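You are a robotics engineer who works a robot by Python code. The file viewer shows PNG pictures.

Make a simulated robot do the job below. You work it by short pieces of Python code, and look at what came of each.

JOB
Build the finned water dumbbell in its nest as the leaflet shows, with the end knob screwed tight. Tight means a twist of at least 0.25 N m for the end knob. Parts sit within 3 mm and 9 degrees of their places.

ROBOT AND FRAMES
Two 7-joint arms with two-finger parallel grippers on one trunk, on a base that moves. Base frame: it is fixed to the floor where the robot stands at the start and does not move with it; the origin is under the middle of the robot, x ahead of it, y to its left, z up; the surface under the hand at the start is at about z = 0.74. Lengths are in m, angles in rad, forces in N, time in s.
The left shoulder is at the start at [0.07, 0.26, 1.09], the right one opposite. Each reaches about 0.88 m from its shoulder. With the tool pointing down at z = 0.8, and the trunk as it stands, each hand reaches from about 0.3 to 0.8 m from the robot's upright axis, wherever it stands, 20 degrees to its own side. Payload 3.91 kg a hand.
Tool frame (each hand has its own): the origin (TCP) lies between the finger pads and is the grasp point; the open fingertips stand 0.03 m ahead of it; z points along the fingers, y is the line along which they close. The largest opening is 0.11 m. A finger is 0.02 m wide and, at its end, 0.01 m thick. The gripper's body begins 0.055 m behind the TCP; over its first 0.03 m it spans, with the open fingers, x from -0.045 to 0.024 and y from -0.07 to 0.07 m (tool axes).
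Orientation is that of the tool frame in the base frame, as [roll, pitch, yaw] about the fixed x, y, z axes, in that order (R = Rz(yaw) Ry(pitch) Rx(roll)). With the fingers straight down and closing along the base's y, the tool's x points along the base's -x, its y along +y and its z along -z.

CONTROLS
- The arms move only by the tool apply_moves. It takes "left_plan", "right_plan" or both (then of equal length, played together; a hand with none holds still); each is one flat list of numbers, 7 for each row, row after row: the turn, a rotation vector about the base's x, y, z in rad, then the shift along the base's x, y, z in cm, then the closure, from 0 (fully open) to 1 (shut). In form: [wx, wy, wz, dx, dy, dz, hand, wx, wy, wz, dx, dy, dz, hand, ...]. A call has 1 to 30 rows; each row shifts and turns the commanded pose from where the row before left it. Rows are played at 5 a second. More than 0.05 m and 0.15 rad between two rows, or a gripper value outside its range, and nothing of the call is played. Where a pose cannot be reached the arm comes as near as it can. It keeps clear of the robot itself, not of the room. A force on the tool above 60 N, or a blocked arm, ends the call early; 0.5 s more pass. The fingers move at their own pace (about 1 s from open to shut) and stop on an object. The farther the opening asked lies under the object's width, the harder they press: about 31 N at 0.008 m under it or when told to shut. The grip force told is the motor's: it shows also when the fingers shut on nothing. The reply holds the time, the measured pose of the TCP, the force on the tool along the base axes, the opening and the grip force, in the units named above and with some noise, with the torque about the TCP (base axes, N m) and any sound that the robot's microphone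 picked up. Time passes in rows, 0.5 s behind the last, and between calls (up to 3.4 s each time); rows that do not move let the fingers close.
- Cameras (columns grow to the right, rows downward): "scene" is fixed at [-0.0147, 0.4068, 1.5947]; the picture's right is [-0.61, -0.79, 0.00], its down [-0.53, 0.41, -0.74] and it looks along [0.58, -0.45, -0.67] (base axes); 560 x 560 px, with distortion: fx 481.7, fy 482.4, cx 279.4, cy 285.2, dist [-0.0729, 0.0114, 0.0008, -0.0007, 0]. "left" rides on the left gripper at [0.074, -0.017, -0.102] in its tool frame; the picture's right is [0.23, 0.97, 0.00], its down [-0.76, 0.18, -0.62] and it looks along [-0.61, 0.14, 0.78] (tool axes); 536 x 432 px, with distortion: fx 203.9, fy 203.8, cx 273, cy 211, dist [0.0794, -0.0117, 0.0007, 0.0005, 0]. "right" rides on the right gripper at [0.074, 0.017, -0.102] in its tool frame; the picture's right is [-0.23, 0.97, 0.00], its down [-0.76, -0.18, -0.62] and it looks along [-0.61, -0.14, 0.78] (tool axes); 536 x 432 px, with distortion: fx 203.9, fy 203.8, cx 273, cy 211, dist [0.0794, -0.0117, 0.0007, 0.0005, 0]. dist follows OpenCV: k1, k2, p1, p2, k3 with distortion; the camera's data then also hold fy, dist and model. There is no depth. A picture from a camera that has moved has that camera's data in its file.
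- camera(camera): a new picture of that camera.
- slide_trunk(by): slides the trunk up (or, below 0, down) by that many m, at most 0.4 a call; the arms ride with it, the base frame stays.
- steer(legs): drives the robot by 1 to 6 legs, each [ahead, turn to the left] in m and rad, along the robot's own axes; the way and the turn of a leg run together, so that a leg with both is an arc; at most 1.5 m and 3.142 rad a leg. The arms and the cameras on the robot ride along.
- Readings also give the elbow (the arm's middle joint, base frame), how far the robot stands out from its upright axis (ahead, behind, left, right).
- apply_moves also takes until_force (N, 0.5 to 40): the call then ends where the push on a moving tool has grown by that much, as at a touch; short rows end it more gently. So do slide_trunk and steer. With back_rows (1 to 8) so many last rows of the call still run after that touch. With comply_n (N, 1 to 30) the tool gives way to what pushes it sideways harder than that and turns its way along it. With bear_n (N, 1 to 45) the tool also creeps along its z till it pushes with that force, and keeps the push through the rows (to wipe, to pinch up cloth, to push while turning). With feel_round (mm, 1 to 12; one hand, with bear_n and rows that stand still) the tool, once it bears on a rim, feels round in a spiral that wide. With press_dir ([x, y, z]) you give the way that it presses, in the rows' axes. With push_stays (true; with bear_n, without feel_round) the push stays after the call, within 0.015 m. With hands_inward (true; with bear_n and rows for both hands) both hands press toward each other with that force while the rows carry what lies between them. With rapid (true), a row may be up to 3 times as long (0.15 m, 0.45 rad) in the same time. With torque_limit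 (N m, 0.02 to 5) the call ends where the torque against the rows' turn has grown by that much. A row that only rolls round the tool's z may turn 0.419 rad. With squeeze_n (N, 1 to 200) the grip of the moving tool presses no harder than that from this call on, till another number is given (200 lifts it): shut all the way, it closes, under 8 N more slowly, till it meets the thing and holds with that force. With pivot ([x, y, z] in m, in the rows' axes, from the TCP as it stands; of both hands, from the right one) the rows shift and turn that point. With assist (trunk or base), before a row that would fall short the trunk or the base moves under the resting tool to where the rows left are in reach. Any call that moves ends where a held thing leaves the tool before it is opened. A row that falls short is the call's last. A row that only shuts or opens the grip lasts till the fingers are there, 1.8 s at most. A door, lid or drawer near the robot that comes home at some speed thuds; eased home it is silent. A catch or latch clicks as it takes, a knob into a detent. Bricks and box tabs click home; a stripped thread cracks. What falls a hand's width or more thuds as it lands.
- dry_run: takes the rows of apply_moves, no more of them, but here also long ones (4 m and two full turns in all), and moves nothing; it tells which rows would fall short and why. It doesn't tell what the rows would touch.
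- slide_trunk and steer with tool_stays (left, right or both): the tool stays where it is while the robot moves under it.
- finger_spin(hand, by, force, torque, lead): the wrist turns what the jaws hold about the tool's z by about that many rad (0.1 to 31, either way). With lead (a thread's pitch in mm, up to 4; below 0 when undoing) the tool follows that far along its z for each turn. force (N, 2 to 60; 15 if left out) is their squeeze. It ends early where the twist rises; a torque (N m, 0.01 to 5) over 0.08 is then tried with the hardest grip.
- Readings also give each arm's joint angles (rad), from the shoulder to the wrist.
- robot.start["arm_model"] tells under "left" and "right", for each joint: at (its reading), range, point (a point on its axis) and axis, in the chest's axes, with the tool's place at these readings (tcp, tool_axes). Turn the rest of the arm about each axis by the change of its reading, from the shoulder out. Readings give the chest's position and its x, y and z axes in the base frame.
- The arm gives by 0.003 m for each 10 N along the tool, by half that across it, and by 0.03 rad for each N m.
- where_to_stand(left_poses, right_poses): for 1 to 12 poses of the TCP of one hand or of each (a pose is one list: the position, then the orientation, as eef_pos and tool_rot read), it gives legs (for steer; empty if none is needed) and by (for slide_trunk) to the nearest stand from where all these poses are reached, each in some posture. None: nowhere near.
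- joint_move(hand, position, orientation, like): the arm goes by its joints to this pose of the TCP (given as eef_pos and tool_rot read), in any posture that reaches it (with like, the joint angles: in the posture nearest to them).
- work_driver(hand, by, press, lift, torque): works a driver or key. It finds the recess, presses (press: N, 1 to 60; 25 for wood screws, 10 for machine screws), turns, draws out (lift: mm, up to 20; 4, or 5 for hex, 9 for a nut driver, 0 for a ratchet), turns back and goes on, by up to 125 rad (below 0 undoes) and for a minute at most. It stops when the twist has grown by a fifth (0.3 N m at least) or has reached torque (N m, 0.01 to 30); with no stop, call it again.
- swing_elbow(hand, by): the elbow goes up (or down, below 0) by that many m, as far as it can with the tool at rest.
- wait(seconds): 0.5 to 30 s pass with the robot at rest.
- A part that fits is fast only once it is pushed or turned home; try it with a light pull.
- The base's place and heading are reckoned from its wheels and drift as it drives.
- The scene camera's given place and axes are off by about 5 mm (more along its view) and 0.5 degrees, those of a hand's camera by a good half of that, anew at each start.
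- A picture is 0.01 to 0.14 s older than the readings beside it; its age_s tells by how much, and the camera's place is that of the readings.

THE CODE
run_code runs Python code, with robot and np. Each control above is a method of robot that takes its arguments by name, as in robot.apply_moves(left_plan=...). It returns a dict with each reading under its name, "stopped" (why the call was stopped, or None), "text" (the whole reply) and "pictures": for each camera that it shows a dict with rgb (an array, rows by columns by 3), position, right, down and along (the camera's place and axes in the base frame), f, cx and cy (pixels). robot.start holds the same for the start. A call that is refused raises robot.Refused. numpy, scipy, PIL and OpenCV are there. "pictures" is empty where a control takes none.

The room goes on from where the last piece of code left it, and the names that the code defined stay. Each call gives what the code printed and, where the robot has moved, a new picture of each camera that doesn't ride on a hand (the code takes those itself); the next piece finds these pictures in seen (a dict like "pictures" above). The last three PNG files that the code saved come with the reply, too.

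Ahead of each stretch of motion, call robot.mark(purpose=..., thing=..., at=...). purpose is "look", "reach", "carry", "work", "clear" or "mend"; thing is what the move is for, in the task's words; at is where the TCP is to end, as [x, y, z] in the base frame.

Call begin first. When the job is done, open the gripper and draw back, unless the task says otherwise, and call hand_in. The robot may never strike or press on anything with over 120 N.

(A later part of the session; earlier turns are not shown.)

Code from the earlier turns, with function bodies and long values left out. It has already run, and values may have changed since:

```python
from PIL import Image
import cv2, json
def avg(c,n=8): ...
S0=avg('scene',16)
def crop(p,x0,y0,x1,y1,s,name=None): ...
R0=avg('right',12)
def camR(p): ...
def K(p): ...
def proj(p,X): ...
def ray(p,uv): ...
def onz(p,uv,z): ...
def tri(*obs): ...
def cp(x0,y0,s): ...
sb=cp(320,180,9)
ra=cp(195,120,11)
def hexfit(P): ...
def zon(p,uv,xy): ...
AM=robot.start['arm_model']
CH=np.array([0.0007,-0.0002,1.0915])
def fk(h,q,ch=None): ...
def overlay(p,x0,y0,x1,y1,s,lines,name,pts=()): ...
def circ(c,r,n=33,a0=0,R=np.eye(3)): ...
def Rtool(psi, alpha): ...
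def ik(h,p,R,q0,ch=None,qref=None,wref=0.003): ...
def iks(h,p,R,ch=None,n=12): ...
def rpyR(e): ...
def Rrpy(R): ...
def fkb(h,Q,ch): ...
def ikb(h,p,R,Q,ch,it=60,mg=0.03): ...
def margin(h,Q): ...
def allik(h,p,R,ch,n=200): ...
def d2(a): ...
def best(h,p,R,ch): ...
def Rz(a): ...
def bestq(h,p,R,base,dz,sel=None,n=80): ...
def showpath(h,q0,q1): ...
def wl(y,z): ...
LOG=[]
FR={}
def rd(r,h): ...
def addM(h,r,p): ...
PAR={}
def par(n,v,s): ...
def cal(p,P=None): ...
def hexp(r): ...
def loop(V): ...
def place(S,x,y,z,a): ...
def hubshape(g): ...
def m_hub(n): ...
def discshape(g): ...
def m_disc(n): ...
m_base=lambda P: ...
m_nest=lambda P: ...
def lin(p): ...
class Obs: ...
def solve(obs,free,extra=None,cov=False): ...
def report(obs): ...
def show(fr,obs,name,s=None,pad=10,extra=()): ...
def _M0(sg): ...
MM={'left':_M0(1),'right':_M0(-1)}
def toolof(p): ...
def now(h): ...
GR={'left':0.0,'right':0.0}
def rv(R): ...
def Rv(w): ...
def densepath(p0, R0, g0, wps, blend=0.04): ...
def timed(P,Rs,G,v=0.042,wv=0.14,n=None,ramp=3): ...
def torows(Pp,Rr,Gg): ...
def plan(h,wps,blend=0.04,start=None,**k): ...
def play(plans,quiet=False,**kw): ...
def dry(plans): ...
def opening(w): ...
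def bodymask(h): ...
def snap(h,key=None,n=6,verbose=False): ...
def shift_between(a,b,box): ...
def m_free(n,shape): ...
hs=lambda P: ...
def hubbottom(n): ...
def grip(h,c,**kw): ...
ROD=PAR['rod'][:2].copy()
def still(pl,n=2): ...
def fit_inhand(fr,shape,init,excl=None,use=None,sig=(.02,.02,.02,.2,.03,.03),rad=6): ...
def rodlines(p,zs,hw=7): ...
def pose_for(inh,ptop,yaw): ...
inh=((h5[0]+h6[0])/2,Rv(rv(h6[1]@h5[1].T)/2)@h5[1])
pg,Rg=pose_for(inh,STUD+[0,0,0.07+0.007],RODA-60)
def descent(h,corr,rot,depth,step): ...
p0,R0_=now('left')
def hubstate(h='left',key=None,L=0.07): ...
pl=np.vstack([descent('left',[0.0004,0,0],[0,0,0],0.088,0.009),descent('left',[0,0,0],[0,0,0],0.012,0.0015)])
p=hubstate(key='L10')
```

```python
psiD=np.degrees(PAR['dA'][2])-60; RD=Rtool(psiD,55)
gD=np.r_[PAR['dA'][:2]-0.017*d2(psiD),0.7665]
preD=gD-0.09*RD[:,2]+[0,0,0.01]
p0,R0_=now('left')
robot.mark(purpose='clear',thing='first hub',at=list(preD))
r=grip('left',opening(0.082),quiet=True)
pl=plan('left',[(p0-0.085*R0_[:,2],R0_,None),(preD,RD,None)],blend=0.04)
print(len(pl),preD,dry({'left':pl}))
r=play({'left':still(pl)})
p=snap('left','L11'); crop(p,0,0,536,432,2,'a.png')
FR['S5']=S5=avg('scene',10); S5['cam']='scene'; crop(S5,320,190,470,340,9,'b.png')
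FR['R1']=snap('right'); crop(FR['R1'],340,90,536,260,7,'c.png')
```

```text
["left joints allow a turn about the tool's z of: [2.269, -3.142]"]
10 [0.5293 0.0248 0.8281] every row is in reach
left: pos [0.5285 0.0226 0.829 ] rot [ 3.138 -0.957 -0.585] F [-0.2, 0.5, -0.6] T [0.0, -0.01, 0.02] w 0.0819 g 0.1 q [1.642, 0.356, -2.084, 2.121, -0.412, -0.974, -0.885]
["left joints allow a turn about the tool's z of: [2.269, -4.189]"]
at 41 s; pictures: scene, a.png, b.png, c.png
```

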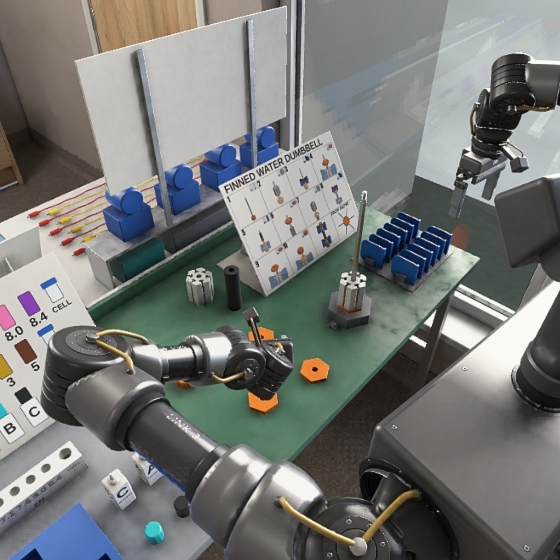

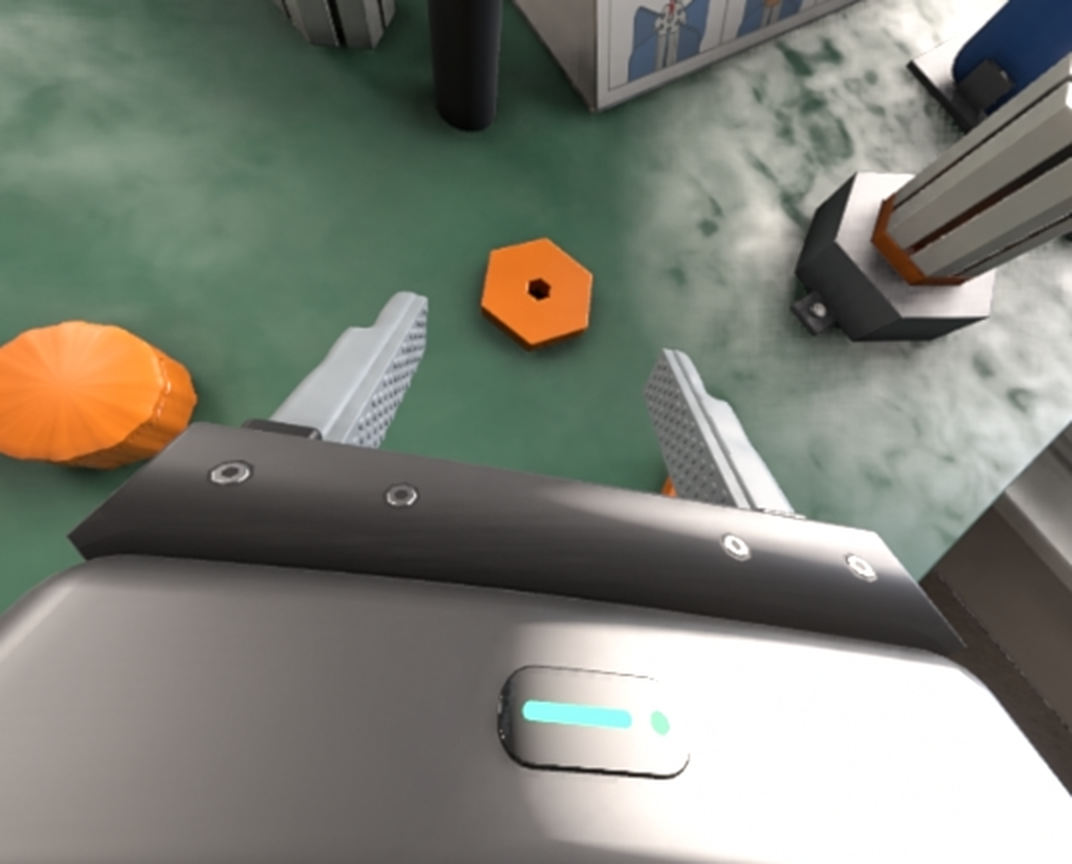

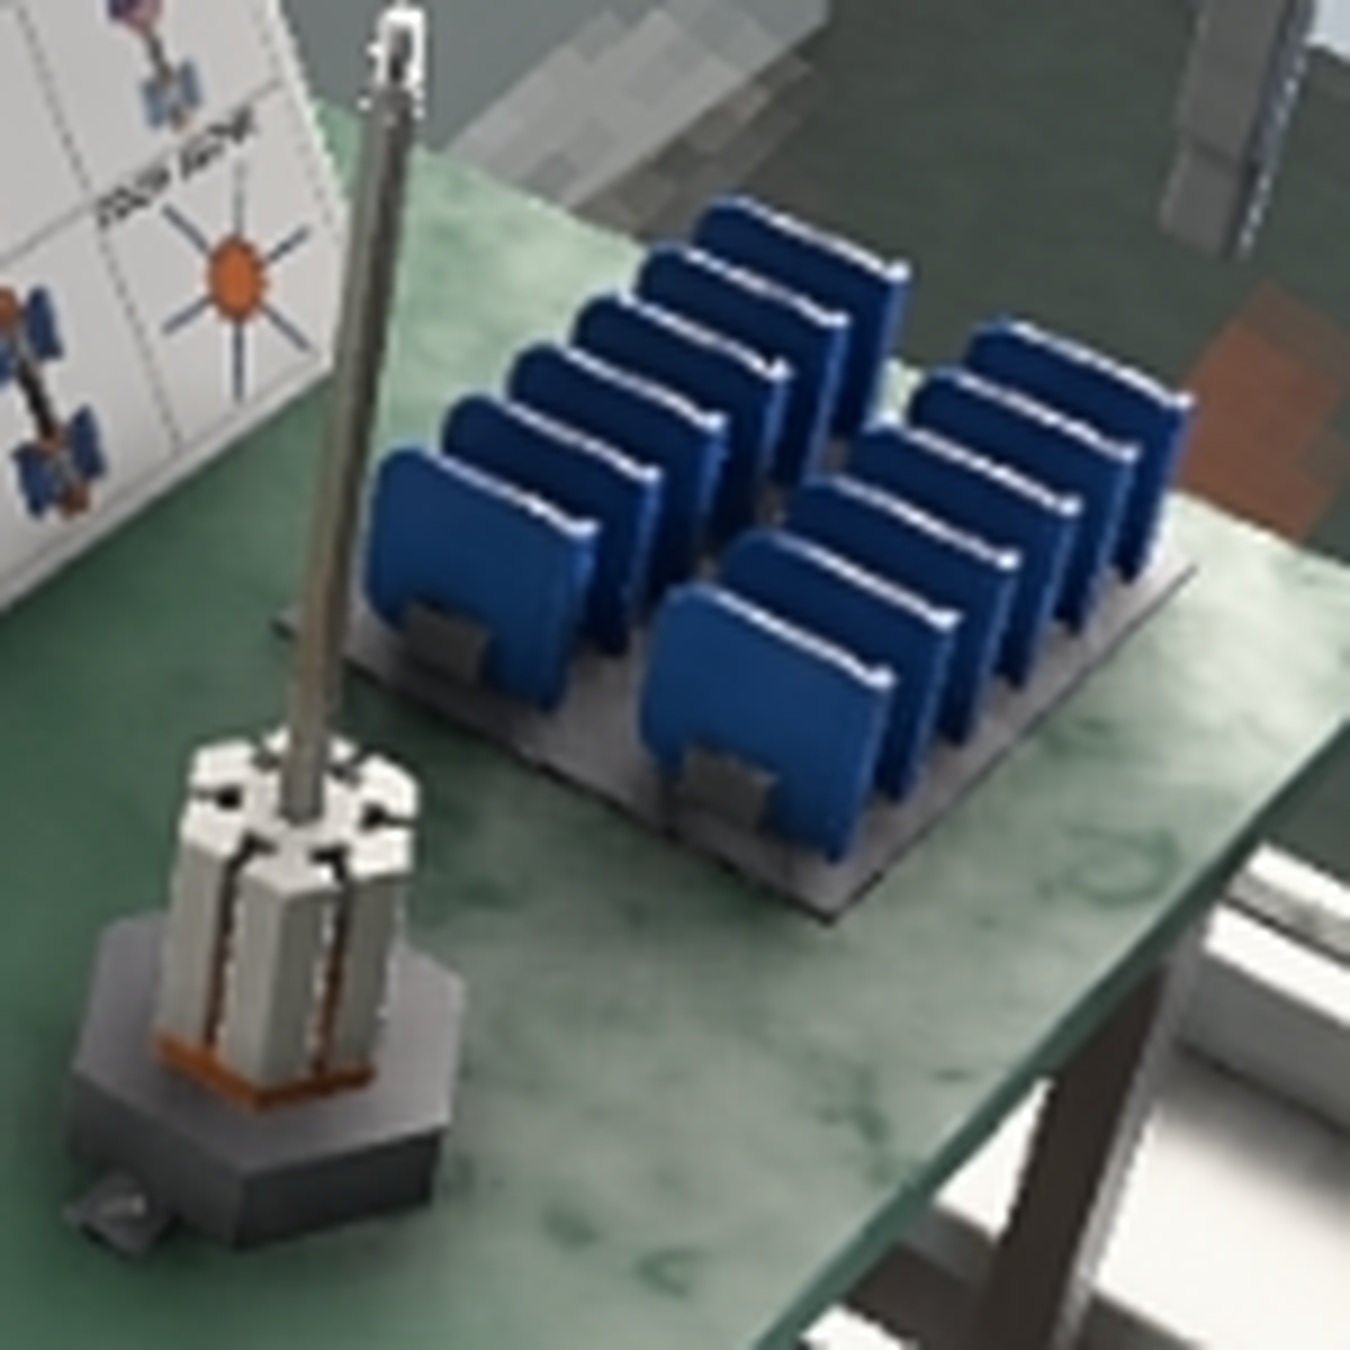

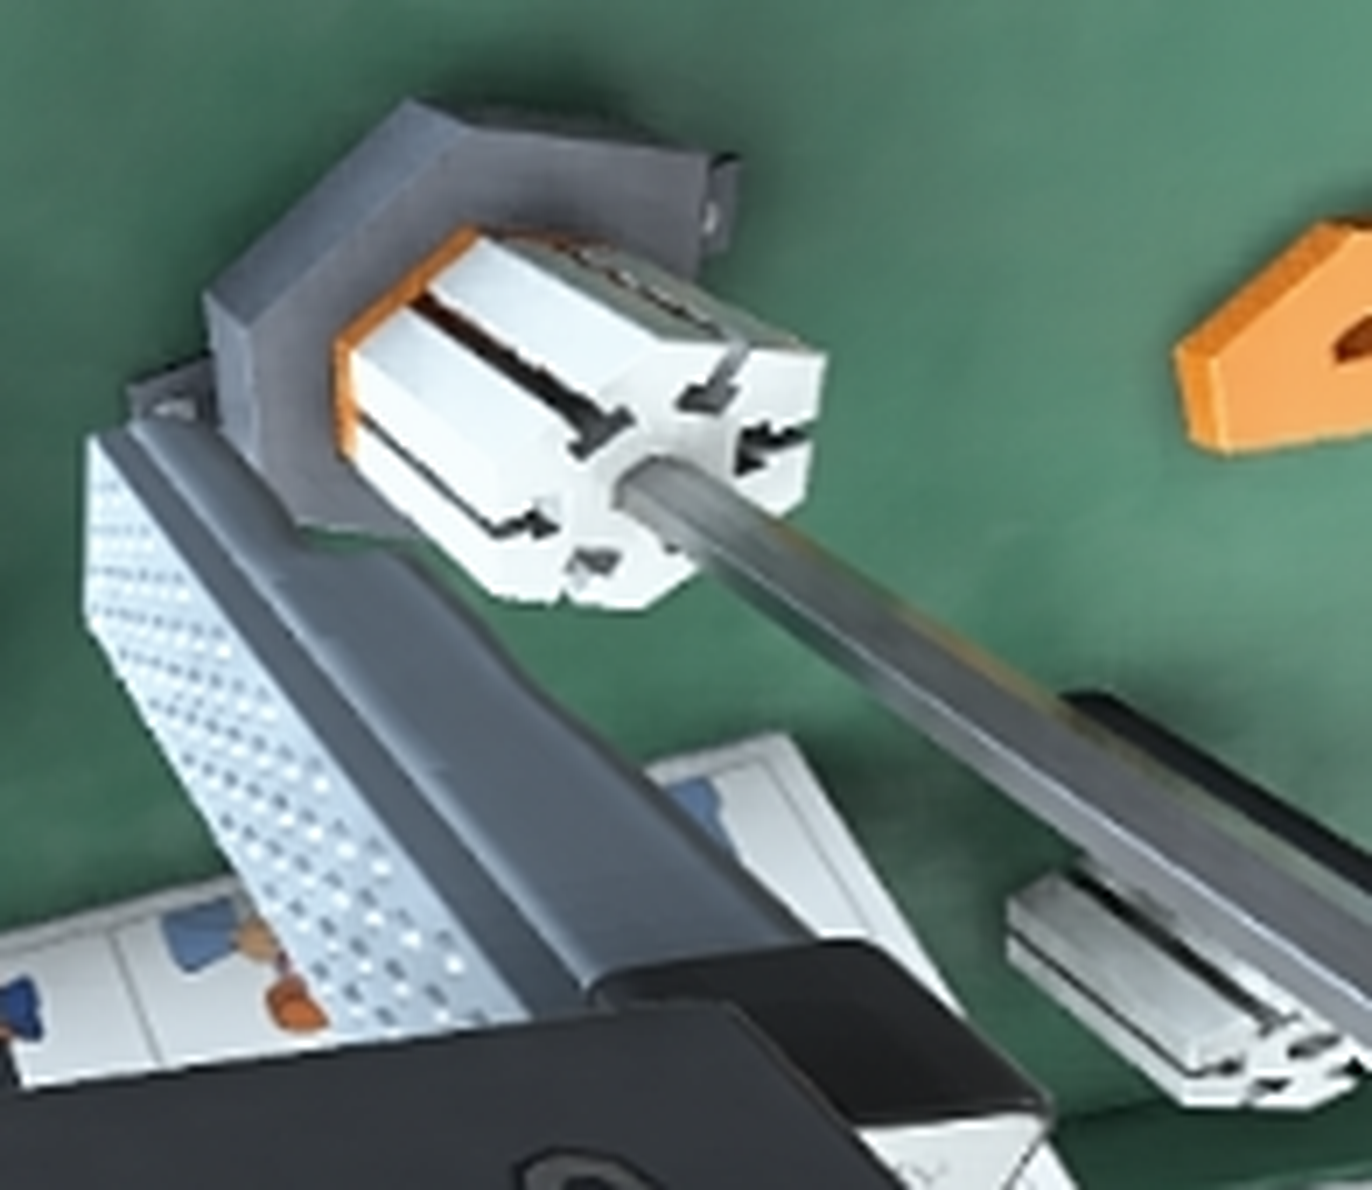

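```python
Tt=[]
for s,r_ in zip([(880,768),(945,708),(1008,650),(1068,595),(1127,540),(1183,490),(586,615),(650,563),(715,512),(778,460),(838,408),(897,358)],[(1100,410),(892,490),(688,567),(497,638),(312,705),(133,775),(1270,888),(1085,945),(912,1003),(742,1055),(575,1105),(415,1155)]):
    Tt.append(tri((cal(S0),sb(s)),(cal(R0),ra(r_)))[0])
Tt=np.array(Tt); print(Tt)
print(tri((cal(FR['L10']),np.array([1367,271])/3-.33),(cal(R0),ra((1100,410)))))
def rectify(p,o,e1,e2,x0,x1,y0,y1,s=10000,grid=0.01):
    xs=np.arange(x0,x1,1/s); ys=np.arange(y1,y0,-1/s); X=np.array(o)+xs[None,:,None]*e1+ys[:,None,None]*e2
    U=proj(cal(p),X.reshape(-1,3)).reshape(len(ys),len(xs),2).astype(np.float32)
    im=cv2.remap(p['rgb'],U[...,0],U[...,1],cv2.INTER_CUBIC)
    if grid:
        for gx in np.arange(np.ceil(x0/grid),x1/grid)*grid:
            for gy in np.arange(np.ceil(y0/grid),y1/grid)*grid:
                cv2.circle(im,(int(round((gx-x0)*s)),int(round((y1-gy)*s))),2 if abs(gx)+abs(gy)>1e-6 else 5,(255,0,0),-1)
    return im
e1=np.r_[d2(9.0),0]; e2=np.array([0,0,1.]); nrm=np.r_[d2(99),0]
o=np.r_[Tt[0,:2],0.74]+0.002*nrm
def bright(p,g=0.6): q=dict(p); q['rgb']=(255*(p['rgb']/255)**g).astype(np.uint8); return q
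ims=[rectify(bright(FR[k]),o,e1,e2,-0.02,0.10,-0.01,0.09,7000) for k in ('L10','L9','S5')]
Image.fromarray(np.vstack([np.hstack(ims[:2]),np.hstack([ims[2],ims[2]*0])])).save('a.png')
crop(bright(FR['L10']),335,0,520,165,8,'b.png')
```

```text
[[ 0.5079 -0.4529  0.8067]
 [ 0.5134 -0.4888  0.8071]
 [ 0.5196 -0.5258  0.8064]
 [ 0.5256 -0.5623  0.8057]
 [ 0.5312 -0.5987  0.8058]
 [ 0.5385 -0.6371  0.8035]
 [ 0.6065 -0.4374  0.8095]
 [ 0.6131 -0.4734  0.8078]
 [ 0.6187 -0.5088  0.8079]
 [ 0.6242 -0.5448  0.8079]
 [ 0.6304 -0.5817  0.8073]
 [ 0.6364 -0.6183  0.8073]]
(array([ 0.5049, -0.4525,  0.8096]), [0.0015, 0.0015])
at 41 s; pictures: a.png, b.png
```

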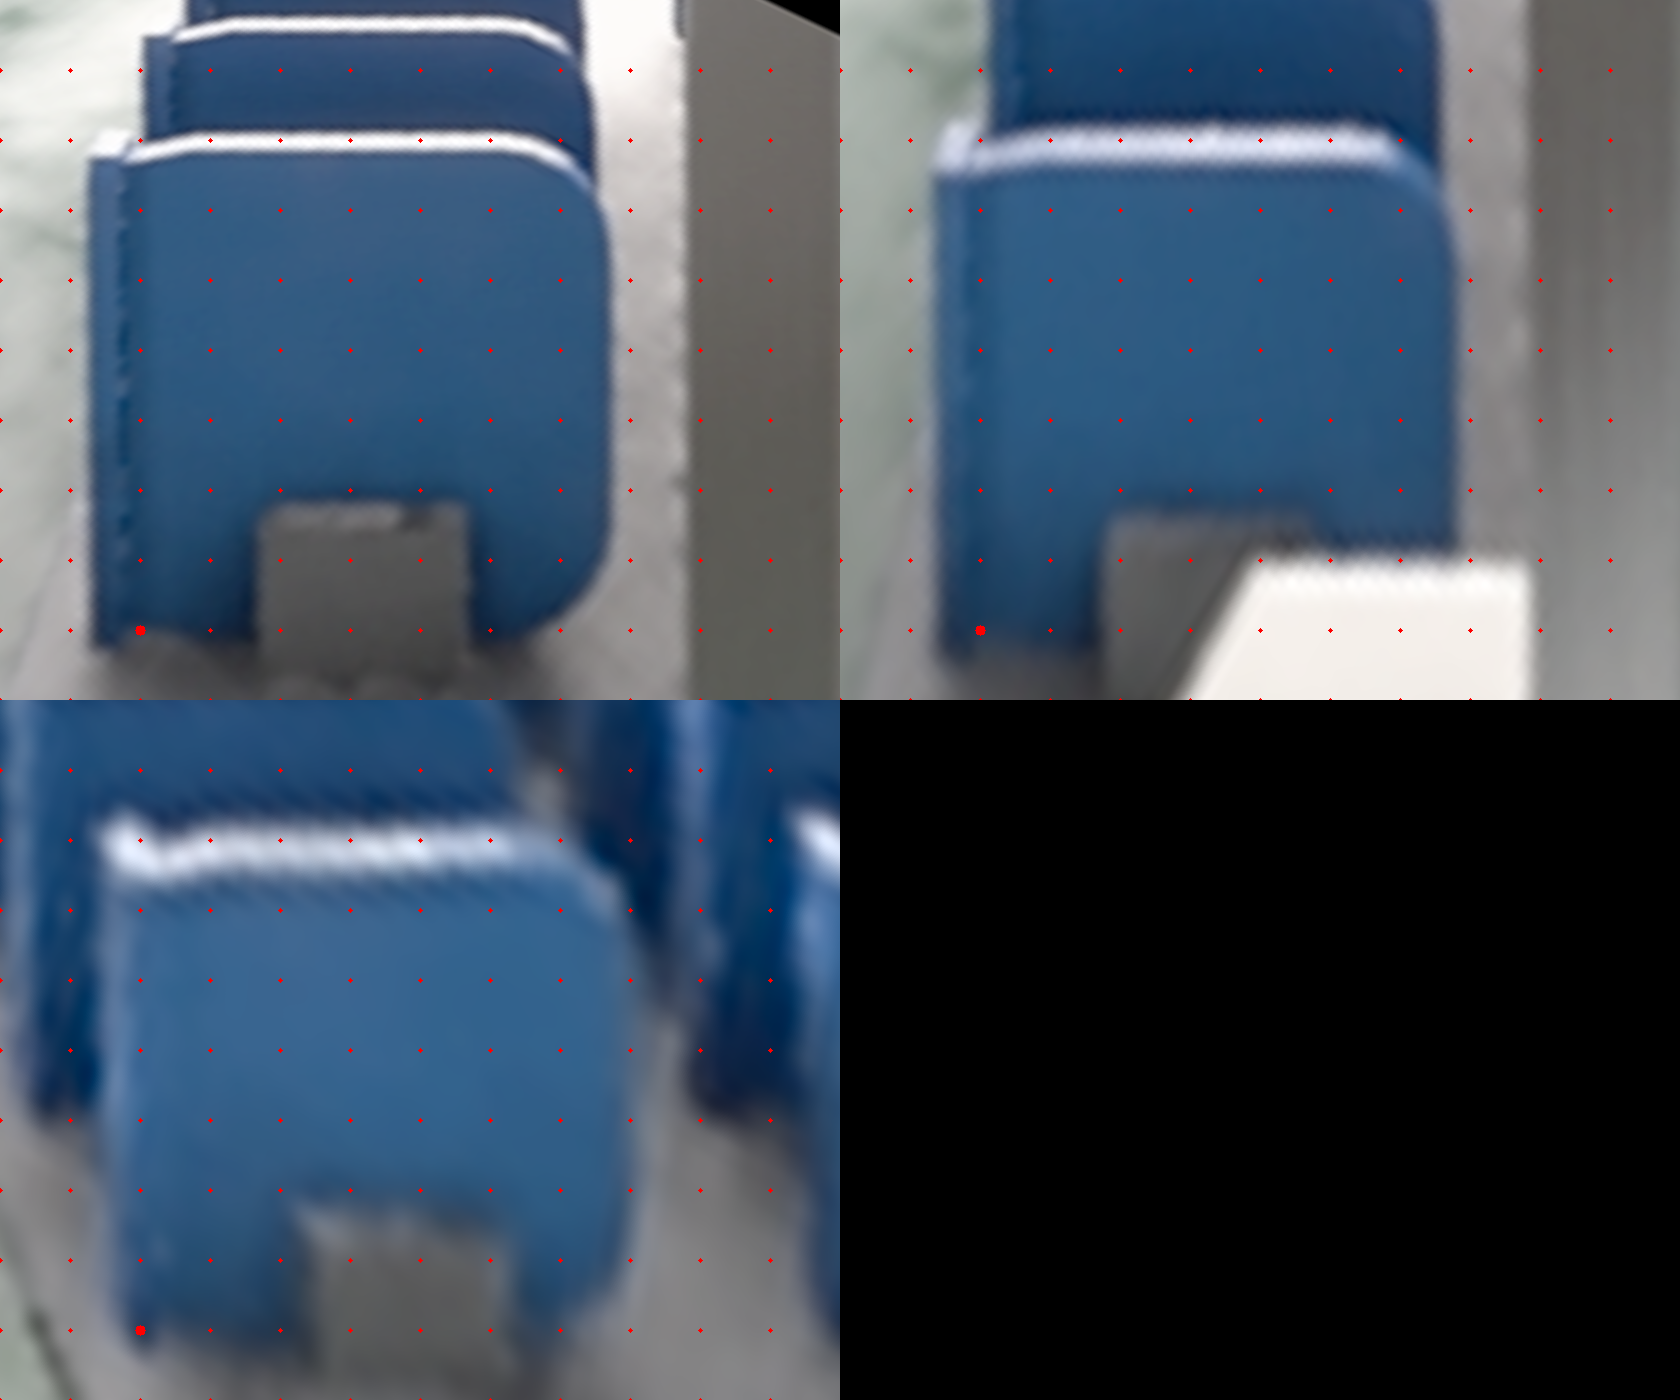

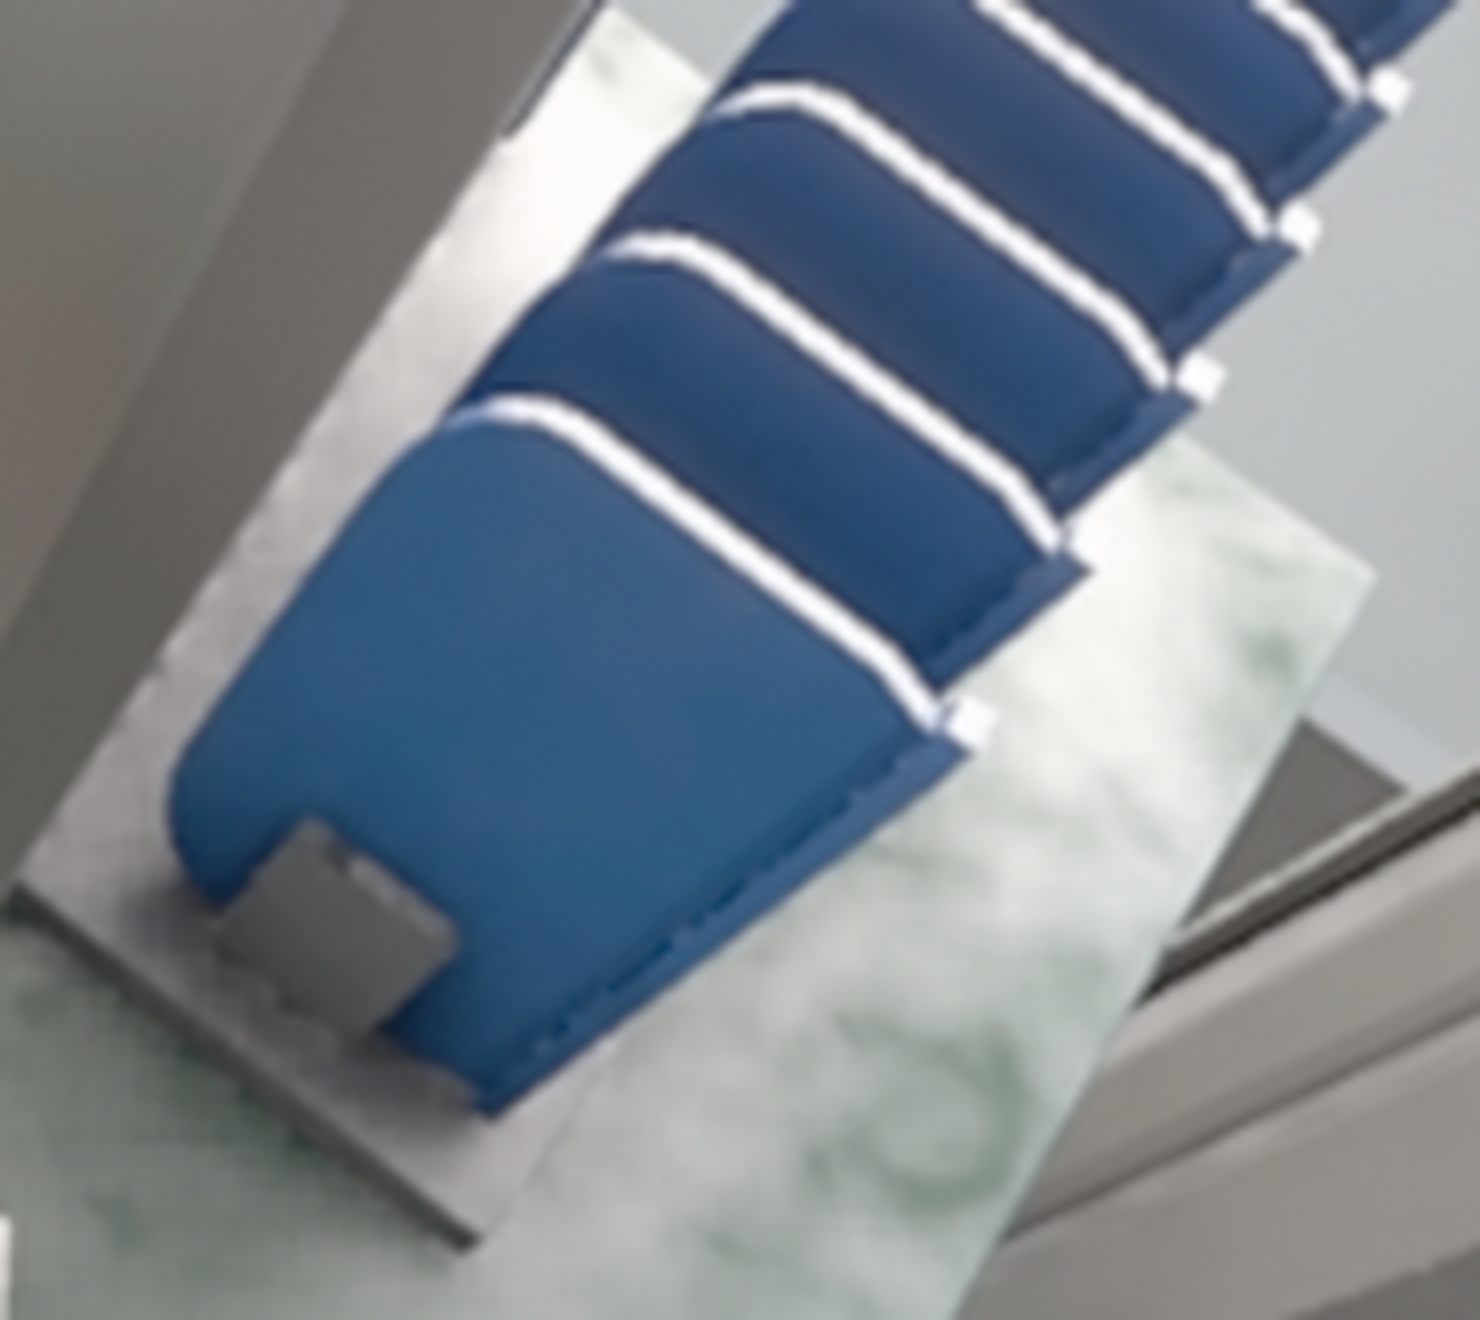

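```python
def Rfin(a,tilt):  # camera on the outer side; tool leans outward by tilt
    return Rtool(a,-tilt)
# collision model: spheres and boxes on the arm against the rod
def armpts(h,q,ch):
    pp,RR,P,A=fkb(h,q,ch); pp,RR,P,A=pp[0],RR[0],P[0],A[0]; out=[]
    def cyl(c,a,hl,r):
        u=np.cross(a,[0.3,0.5,0.81]); u/=np.linalg.norm(u); v=np.cross(a,u); t=np.linspace(0,2*np.pi,16,endpoint=False)
        ring=np.cos(t)[:,None]*u*r+np.sin(t)[:,None]*v*r
        return np.concatenate([c+a*s+ring*k for s in np.linspace(-hl,hl,7) for k in (1,0.5)])
    out.append(cyl(P[5],A[5],0.058,0.042)); out.append(cyl(P[4],A[4],0.065,0.045))
    f=P[4]-P[3]; L=np.linalg.norm(f); out.append(cyl((P[3]+P[4])/2,f/L,L/2,0.05)); out.append(cyl(P[3],A[3],0.07,0.06))
    out.append(cyl(pp-0.13*RR[:,2],RR[:,2],0.04,0.045))
    g=np.array([[x,y,z] for x in (-0.045,0,0.024) for y in np.linspace(-0.07,0.07,9) for z in (-0.055,-0.1)]); out.append(pp+g@RR.T)
    cpos=MM[h][1]; g=np.array([[x,y,z] for x in (-.018,.022) for y in (-.018,.018) for z in (-.026,.01)]); out.append(pp+(cpos+g)@RR.T)
    return np.concatenate(out)
def rodclear(h,q,ch,top=1.083):
    X=armpts(h,q,ch); d=np.linalg.norm(X[:,:2]-ROD,axis=1); dz=np.maximum(0,X[:,2]-top)
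    return (np.sqrt(np.maximum(d-0.007,0)**2+dz**2)).min()
SL=[38.9,98.9,158.9,-141.1,-81.1,-21.1]
for tilt,gx in ((15,0.045),(20,0.040)):
  for dz in (-0.04,0.03):
    print('tilt',tilt,'trunk',dz); ch=CH+[0,0,dz]
    s=''
    for i in (0,3,4,5,6,7):
        q=bestq('right',np.r_[Tt[i,:2]+gx*d2(9),0.812],Rfin(9,tilt),(0,0,0),dz); s+=f' fin{i}:'+('--' if q is None else f'm{margin("right",q):.2f} j4 {q[3]:.2f} j7 {q[6]:.2f};')
    print(s)
    for a in SL:
        s=''
        for z in (0.85,0.97):
            Q=allik('right',np.r_[ROD+(0.0185+gx)*d2(a),z],Rfin(a,tilt),ch); Q=Q[(Q[:,0]>0.2)&(Q[:,2]<0)]
            if len(Q): q=Q[np.argmax(margin('right',Q))]; s+=f' m{margin("right",q):.2f} {q.round(2)} clear {rodclear("right",q,ch):.3f}'
            else: s+=' --'
        print('  ',a,s)
```

```text
tilt 15 trunk -0.04
 fin0:m0.10 j4 1.22 j7 -1.22; fin3:-- fin4:m0.04 j4 0.08 j7 1.34; fin5:m0.12 j4 0.23 j7 1.70; fin6:m0.03 j4 0.11 j7 1.72; fin7:m0.06 j4 0.23 j7 1.93;
   38.9  m0.17 [ 1.97  0.09 -2.37  1.19 -1.3   0.73 -1.31] clear 0.024 m0.03 [ 2.17 -0.02 -2.53  1.07 -1.43  1.02 -1.55] clear 0.027
   98.9  m0.23 [ 2.06  0.18 -2.21  1.74 -1.24  0.32 -1.87] clear 0.027 m0.27 [ 2.35  0.13 -2.3   1.7  -1.2   0.62 -1.97] clear 0.027
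   158.9  m0.29 [ 2.18  0.42 -2.27  2.19 -1.04 -0.01 -2.71] clear 0.027 m0.10 [ 2.59  0.32 -2.47  2.14 -0.81  0.34 -2.76] clear 0.027
   -141.1  m0.40 [ 2.08  0.84 -2.13  2.11 -1.03  0.07  2.14] clear 0.027 m0.38 [ 2.41  0.78 -2.19  2.06 -1.08  0.37  2.16] clear 0.027
   -81.1  m0.39 [ 2.01  0.72 -2.15  1.62 -1.08  0.5   0.77] clear 0.027 m0.27 [ 2.26  0.65 -2.21  1.55 -1.2   0.74  0.73] clear 0.027
   -21.1  m0.21 [ 1.95  0.29 -2.36  1.13 -1.23  0.85 -0.46] clear 0.001 --
tilt 15 trunk 0.03
 fin0:m0.17 j4 1.14 j7 -1.24; fin3:m0.07 j4 0.16 j7 1.25; fin4:m0.05 j4 0.09 j7 1.51; fin5:m0.22 j4 0.25 j7 1.92; fin6:m0.17 j4 0.20 j7 1.89; fin7:m0.08 j4 0.53 j7 2.44;
   38.9  m0.21 [ 1.84  0.09 -2.36  1.17 -1.23  0.63 -1.27] clear 0.027 m0.14 [ 2.07  0.06 -2.42  1.18 -1.33  0.84 -1.37] clear 0.027
   98.9  m0.29 [ 1.94  0.15 -2.28  1.72 -1.15  0.21 -1.83] clear 0.027 m0.23 [ 2.24  0.13 -2.33  1.76 -1.11  0.48 -1.86] clear 0.027
   158.9  m0.28 [ 1.97  0.42 -2.25  2.15 -1.06 -0.19 -2.72] clear 0.027 m0.27 [ 2.21  0.48 -2.09  2.18 -1.2   0.11 -2.74] clear 0.027
   -141.1  m0.44 [ 1.85  0.85 -2.05  2.08 -1.02 -0.1   2.07] clear 0.027 m0.30 [ 2.29  0.79 -2.26  2.11 -0.97  0.2   2.17] clear 0.027
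   -81.1  m0.42 [ 1.85  0.73 -2.14  1.6  -1.    0.39  0.75] clear 0.027 m0.33 [ 2.14  0.69 -2.23  1.62 -1.07  0.61  0.79] clear 0.027
   -21.1  m0.27 [ 1.8   0.31 -2.3   1.09 -1.19  0.73 -0.45] clear 0.003 m0.16 [ 2.03  0.26 -2.4   1.09 -1.31  0.94 -0.53] clear 0.027
tilt 20 trunk -0.04
 fin0:m0.07 j4 1.11 j7 -1.33; fin3:-- fin4:m0.03 j4 0.07 j7 1.46; fin5:m0.03 j4 0.07 j7 1.89; fin6:m0.03 j4 0.08 j7 1.87; fin7:m0.04 j4 0.20 j7 2.12;
   38.9  m0.10 [ 1.95  0.01 -2.45  1.09 -1.37  0.83 -1.42] clear 0.027 --
   98.9  m0.21 [ 2.08  0.12 -2.26  1.73 -1.25  0.33 -1.85] clear 0.028 m0.19 [ 2.38  0.05 -2.38  1.7  -1.17  0.63 -1.95] clear 0.028
   158.9  m0.23 [ 2.21  0.36 -2.33  2.23 -1.   -0.11 -2.65] clear 0.028 m0.27 [ 2.5   0.39 -2.29  2.18 -1.02  0.23 -2.74] clear 0.028
   -141.1  m0.37 [ 2.    0.91 -2.01  2.14 -1.05 -0.01  2.11] clear 0.028 m0.39 [ 2.37  0.85 -2.11  2.09 -1.07  0.3   2.16] clear 0.028
   -81.1  m0.42 [ 1.98  0.76 -2.12  1.61 -1.05  0.55  0.76] clear 0.028 m0.29 [ 2.28  0.67 -2.28  1.56 -1.08  0.81  0.77] clear 0.028
   -21.1  m0.13 [ 1.91  0.24 -2.4   1.   -1.33  0.98 -0.6 ] clear 0.000 --
tilt 20 trunk 0.03
 fin0:m0.13 j4 1.05 j7 -1.30; fin3:m0.06 j4 0.13 j7 1.38; fin4:m0.15 j4 0.21 j7 1.65; fin5:m0.18 j4 0.34 j7 2.32; fin6:m0.08 j4 0.27 j7 2.09; fin7:m0.18 j4 0.22 j7 2.44;
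   38.9  m0.15 [ 1.81  0.02 -2.42  1.06 -1.32  0.71 -1.36] clear 0.028 m0.05 [ 2.04 -0.03 -2.52  1.07 -1.41  0.94 -1.49] clear 0.028
   98.9  m0.26 [ 1.93  0.1  -2.29  1.7  -1.21  0.21 -1.82] clear 0.028 m0.23 [ 2.2   0.11 -2.28  1.73 -1.24  0.44 -1.88] clear 0.028
   158.9  m0.23 [ 1.88  0.45 -2.12  2.18 -1.24 -0.3  -2.67] clear 0.028 m0.26 [ 2.33  0.38 -2.3   2.22 -1.02  0.03 -2.67] clear 0.028
   -141.1  m0.41 [ 1.75  0.92 -1.91  2.1  -1.03 -0.17  2.02] clear 0.028 m0.37 [ 2.14  0.9  -2.02  2.14 -1.09  0.11  2.15] clear 0.028
   -81.1  m0.46 [ 1.82  0.76 -2.11  1.58 -0.98  0.45  0.72] clear 0.028 m0.39 [ 2.1   0.73 -2.17  1.6  -1.08  0.64  0.77] clear 0.028
   -21.1  m0.21 [ 1.78  0.26 -2.35  0.98 -1.26  0.86 -0.55] clear 0.005 m0.07 [ 2.    0.19 -2.5   0.97 -1.39  1.11 -0.67] clear 0.028
at 41 s; pictures: none, as the robot has not moved
```

```python
preR=np.array([0.45,-0.46,1.03]); RpreR=Rfin(9,0)
Q=allik('right',preR,RpreR,CH); Q=Q[(Q[:,0]>0.2)&(Q[:,2]<0)]; Q=Q[np.argsort(Q[:,2])]
print(Q[::max(1,len(Q)//6)].round(2))
q1=Q[np.argmax(margin('right',Q))]; showpath('right',AM['right']['at'],q1)
for q in np.linspace(AM['right']['at'],q1,9):
    X=armpts('right',q,CH); print(round(rodclear('right',q,CH),3),X[:,1].min().round(3),X[:,2].min().round(3))
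```

```text
[[ 2.64  0.87 -2.54  1.84 -1.38  0.57 -1.02]
 [ 2.64  0.87 -2.53  1.84 -1.38  0.57 -1.02]
 [ 2.63  0.87 -2.52  1.84 -1.39  0.57 -1.02]
 [ 2.63  0.88 -2.51  1.84 -1.4   0.57 -1.02]
 [ 2.61  0.89 -2.48  1.83 -1.42  0.56 -1.03]
 [ 2.61  0.89 -2.46  1.83 -1.43  0.56 -1.03]
 [ 2.61  0.89 -2.46  1.83 -1.44  0.55 -1.03]]
  tcp [ 0.43 -0.47  1.05] z [ 0. -0. -1.] elbow [ 0.18 -0.53  1.34] wrist [ 0.39 -0.43  1.3 ]
  tcp [ 0.37 -0.55  1.04] z [ 0.1   0.12 -0.99] elbow [ 0.09 -0.58  1.3 ] wrist [ 0.32 -0.54  1.29]
  tcp [ 0.33 -0.57  0.99] z [ 0.16  0.29 -0.94] elbow [ 0.04 -0.61  1.23] wrist [ 0.28 -0.6   1.24]
  tcp [ 0.33 -0.55  0.93] z [ 0.17  0.47 -0.87] elbow [ 0.04 -0.63  1.15] wrist [ 0.28 -0.63  1.17]
  tcp [ 0.37 -0.49  0.9 ] z [ 0.11  0.59 -0.8 ] elbow [ 0.09 -0.64  1.1 ] wrist [ 0.32 -0.61  1.12]
  tcp [ 0.4  -0.44  0.89] z [ 0.01  0.6  -0.8 ] elbow [ 0.16 -0.63  1.09] wrist [ 0.38 -0.56  1.12]
  tcp [ 0.43 -0.41  0.91] z [-0.07  0.5  -0.87] elbow [ 0.22 -0.61  1.13] wrist [ 0.42 -0.5   1.15]
  tcp [ 0.45 -0.41  0.96] z [-0.07  0.28 -0.96] elbow [ 0.24 -0.58  1.21] wrist [ 0.44 -0.45  1.21]
  tcp [ 0.45 -0.46  1.03] z [-0. -0. -1.] elbow [ 0.22 -0.54  1.3 ] wrist [ 0.42 -0.43  1.29]
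0.161 -0.616 1.107
0.268 -0.665 1.087
0.328 -0.694 1.023
0.34 -0.705 0.956
0.272 -0.7 0.913
0.185 -0.691 0.904
0.14 -0.673 0.928
0.12 -0.653 0.988
0.152 -0.627 1.085
at 41 s; pictures: none, as the robot has not moved
```

```python
preR=np.array([0.465,-0.465,0.97]); RpreR=Rfin(9,0)
Q=allik('right',preR,RpreR,CH); Q=Q[(Q[:,0]>0.2)&(Q[:,2]<0)]
q1=Q[np.argmax(margin('right',Q))]; print(q1.round(2))
robot.mark(purpose='reach',thing='first fin',at=[0.55,-0.446,0.815])
try:
    r=robot.joint_move(hand='right',position=list(preR),orientation=list(Rrpy(RpreR)),like=list(q1)); LOG.append(r); print(r['text'])
    p=snap('right','R2'); crop(bright(p,0.75),0,0,536,432,3,'a.png')
except robot.Refused as e: print('refused',e)
```

```text
[ 2.46  0.94 -2.44  1.83 -1.35  0.44 -1.01]
clock: 46.7
left_eef_pos: [0.5284, 0.0228, 0.8291]
left_tool_rot: [3.138, -0.957, -0.585]
left_contact_force: [-0.4, 0.2, -0.5]
left_torque: [-0.03, 0.01, 0.01]
left_width: 0.0819
left_finger_force: 0.1
left_joint angles: [1.642, 0.358, -2.079, 2.121, -0.417, -0.974, -0.883]
left_elbow: [0.4336, 0.3652, 1.1029]
right_eef_pos: [0.4641, -0.4659, 0.97]
right_tool_rot: [-3.137, 0.003, 0.156]
right_contact_force: [-0.5, -0.1, -0.4]
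right_torque: [0.0, -0.03, -0.03]
right_width: 0.11
right_finger_force: 0.0
right_joint angles: [2.449, 0.941, -2.429, 1.824, -1.36, 0.436, -1.012]
right_elbow: [0.2416, -0.5531, 1.2608]
trunk travel left (down, up): [-0.602, 0.338]
robot x, y, heading: [-0.0009, -0.0028, 0.003]
stands out: [0.583, 0.284, 0.44, 0.638]
chest position: [0.0004, -0.0, 1.092]
chest axes: [[1.0, 0.0, -0.0002], [0.0, 1.0, 0.0001], [0.0002, -0.0001, 1.0]]
at 47 s; pictures: scene, a.png
```

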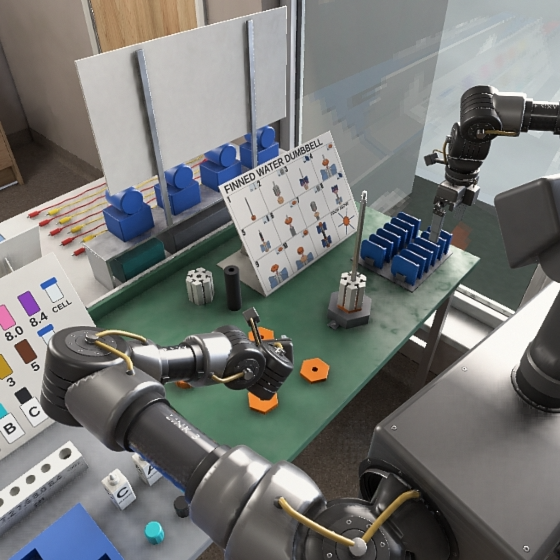

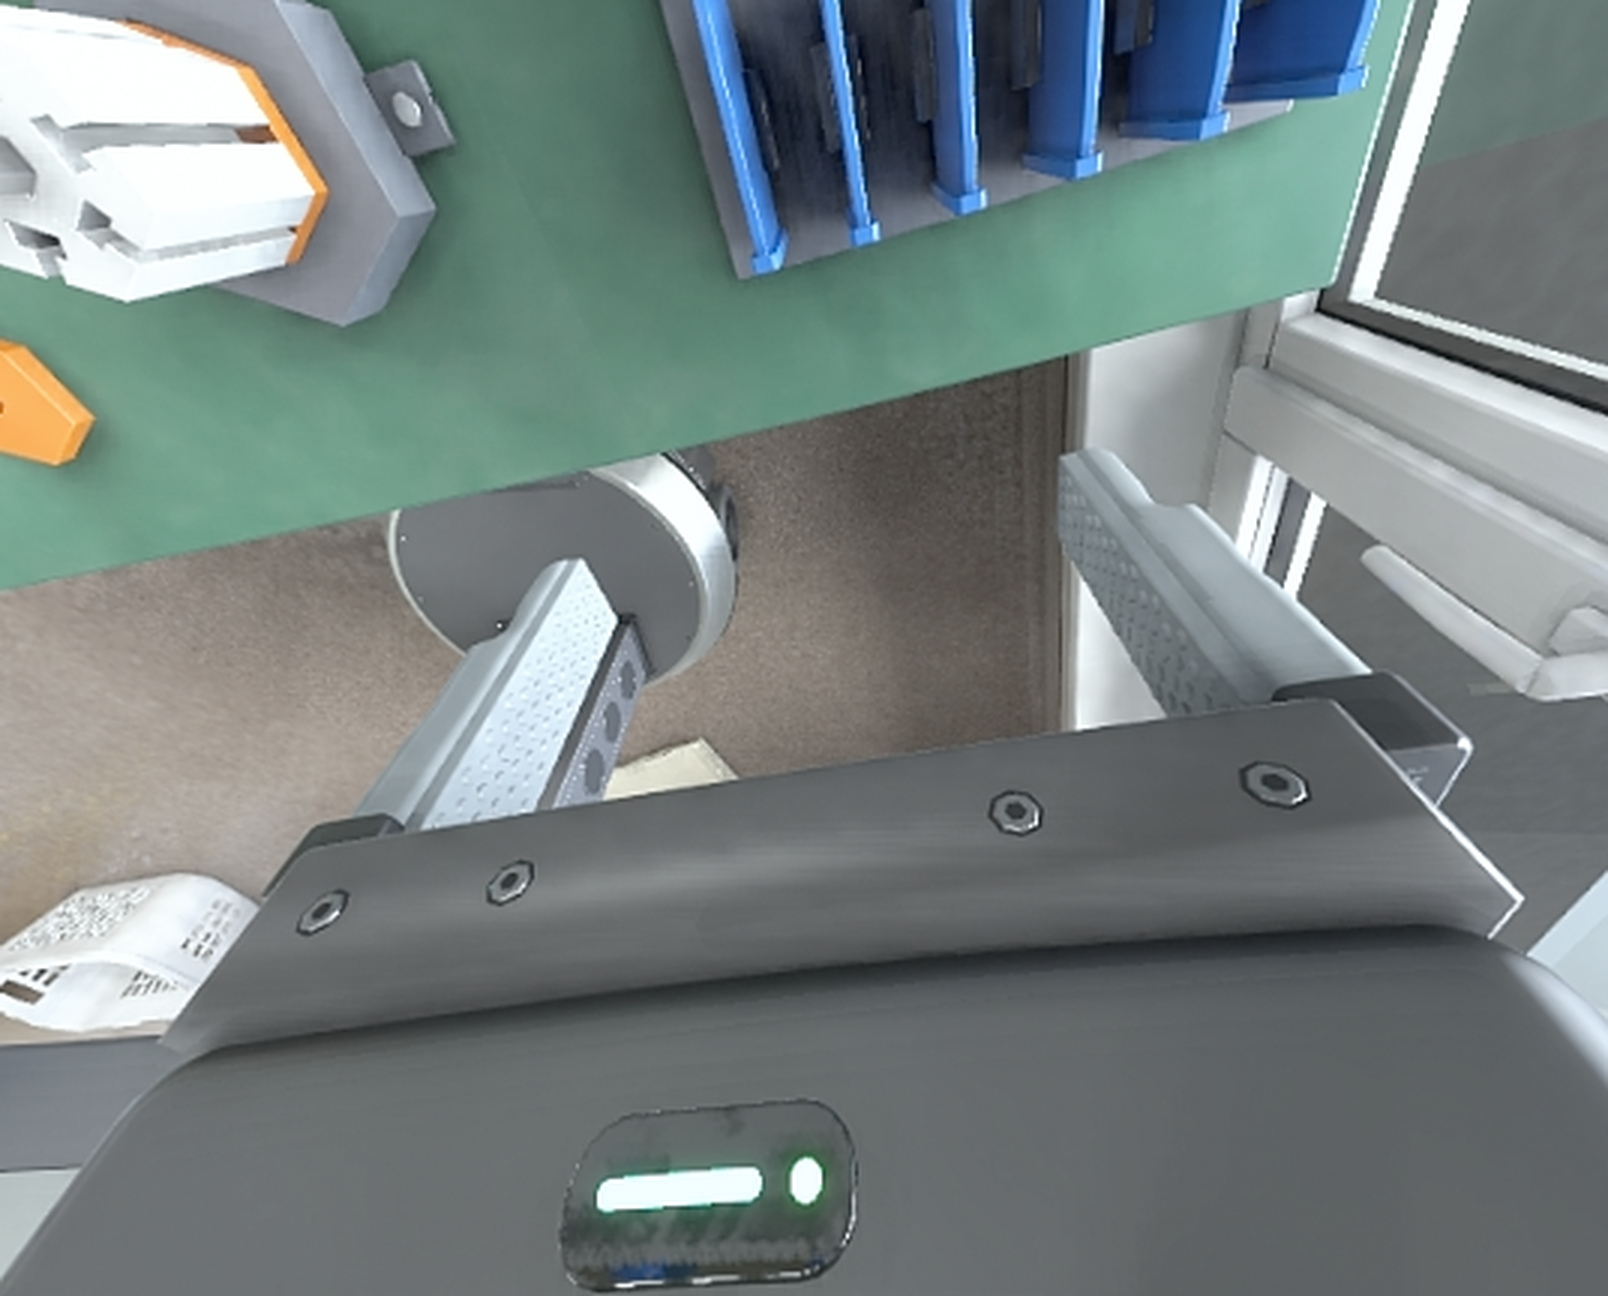

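```python
R2=FR['R2']
ex=[(circ([0,0,z],0.28),(255,0,0)) for z in (0.05,0.25)]
overlay(cal(bright(R2,0.7)),110,130,270,280,8,ex,'a.png')
def vline(xy,z0=0,z1=0.74): return np.linspace([*xy,z0],[*xy,z1],10)
ex=[(vline((0.345,0.165)),(255,0,0)),(vline((0.49,-0.655)),(255,0,0)),(circ([0,0,0.25],0.28),(0,255,0))]
overlay(cal(bright(FR['S2'],0.6)),170,420,400,560,6,ex,'b.png')
print(onz(cal(S0),np.array([[780,1475],[1440,775]])/3-.33,0.7392))
print('chest corner',[onz(cal(S0),np.array([[1130,1280]])/3-.33,z) for z in (1.15,1.2,1.25)])
```

```text
[[ 0.3167  0.1945  0.7392]
 [ 0.4602 -0.6918  0.7392]]
chest corner [array([[0.1396, 0.1616, 1.15  ]]), array([[0.1228, 0.1895, 1.2   ]]), array([[0.1061, 0.2173, 1.25  ]])]
at 47 s; pictures: a.png, b.png
```

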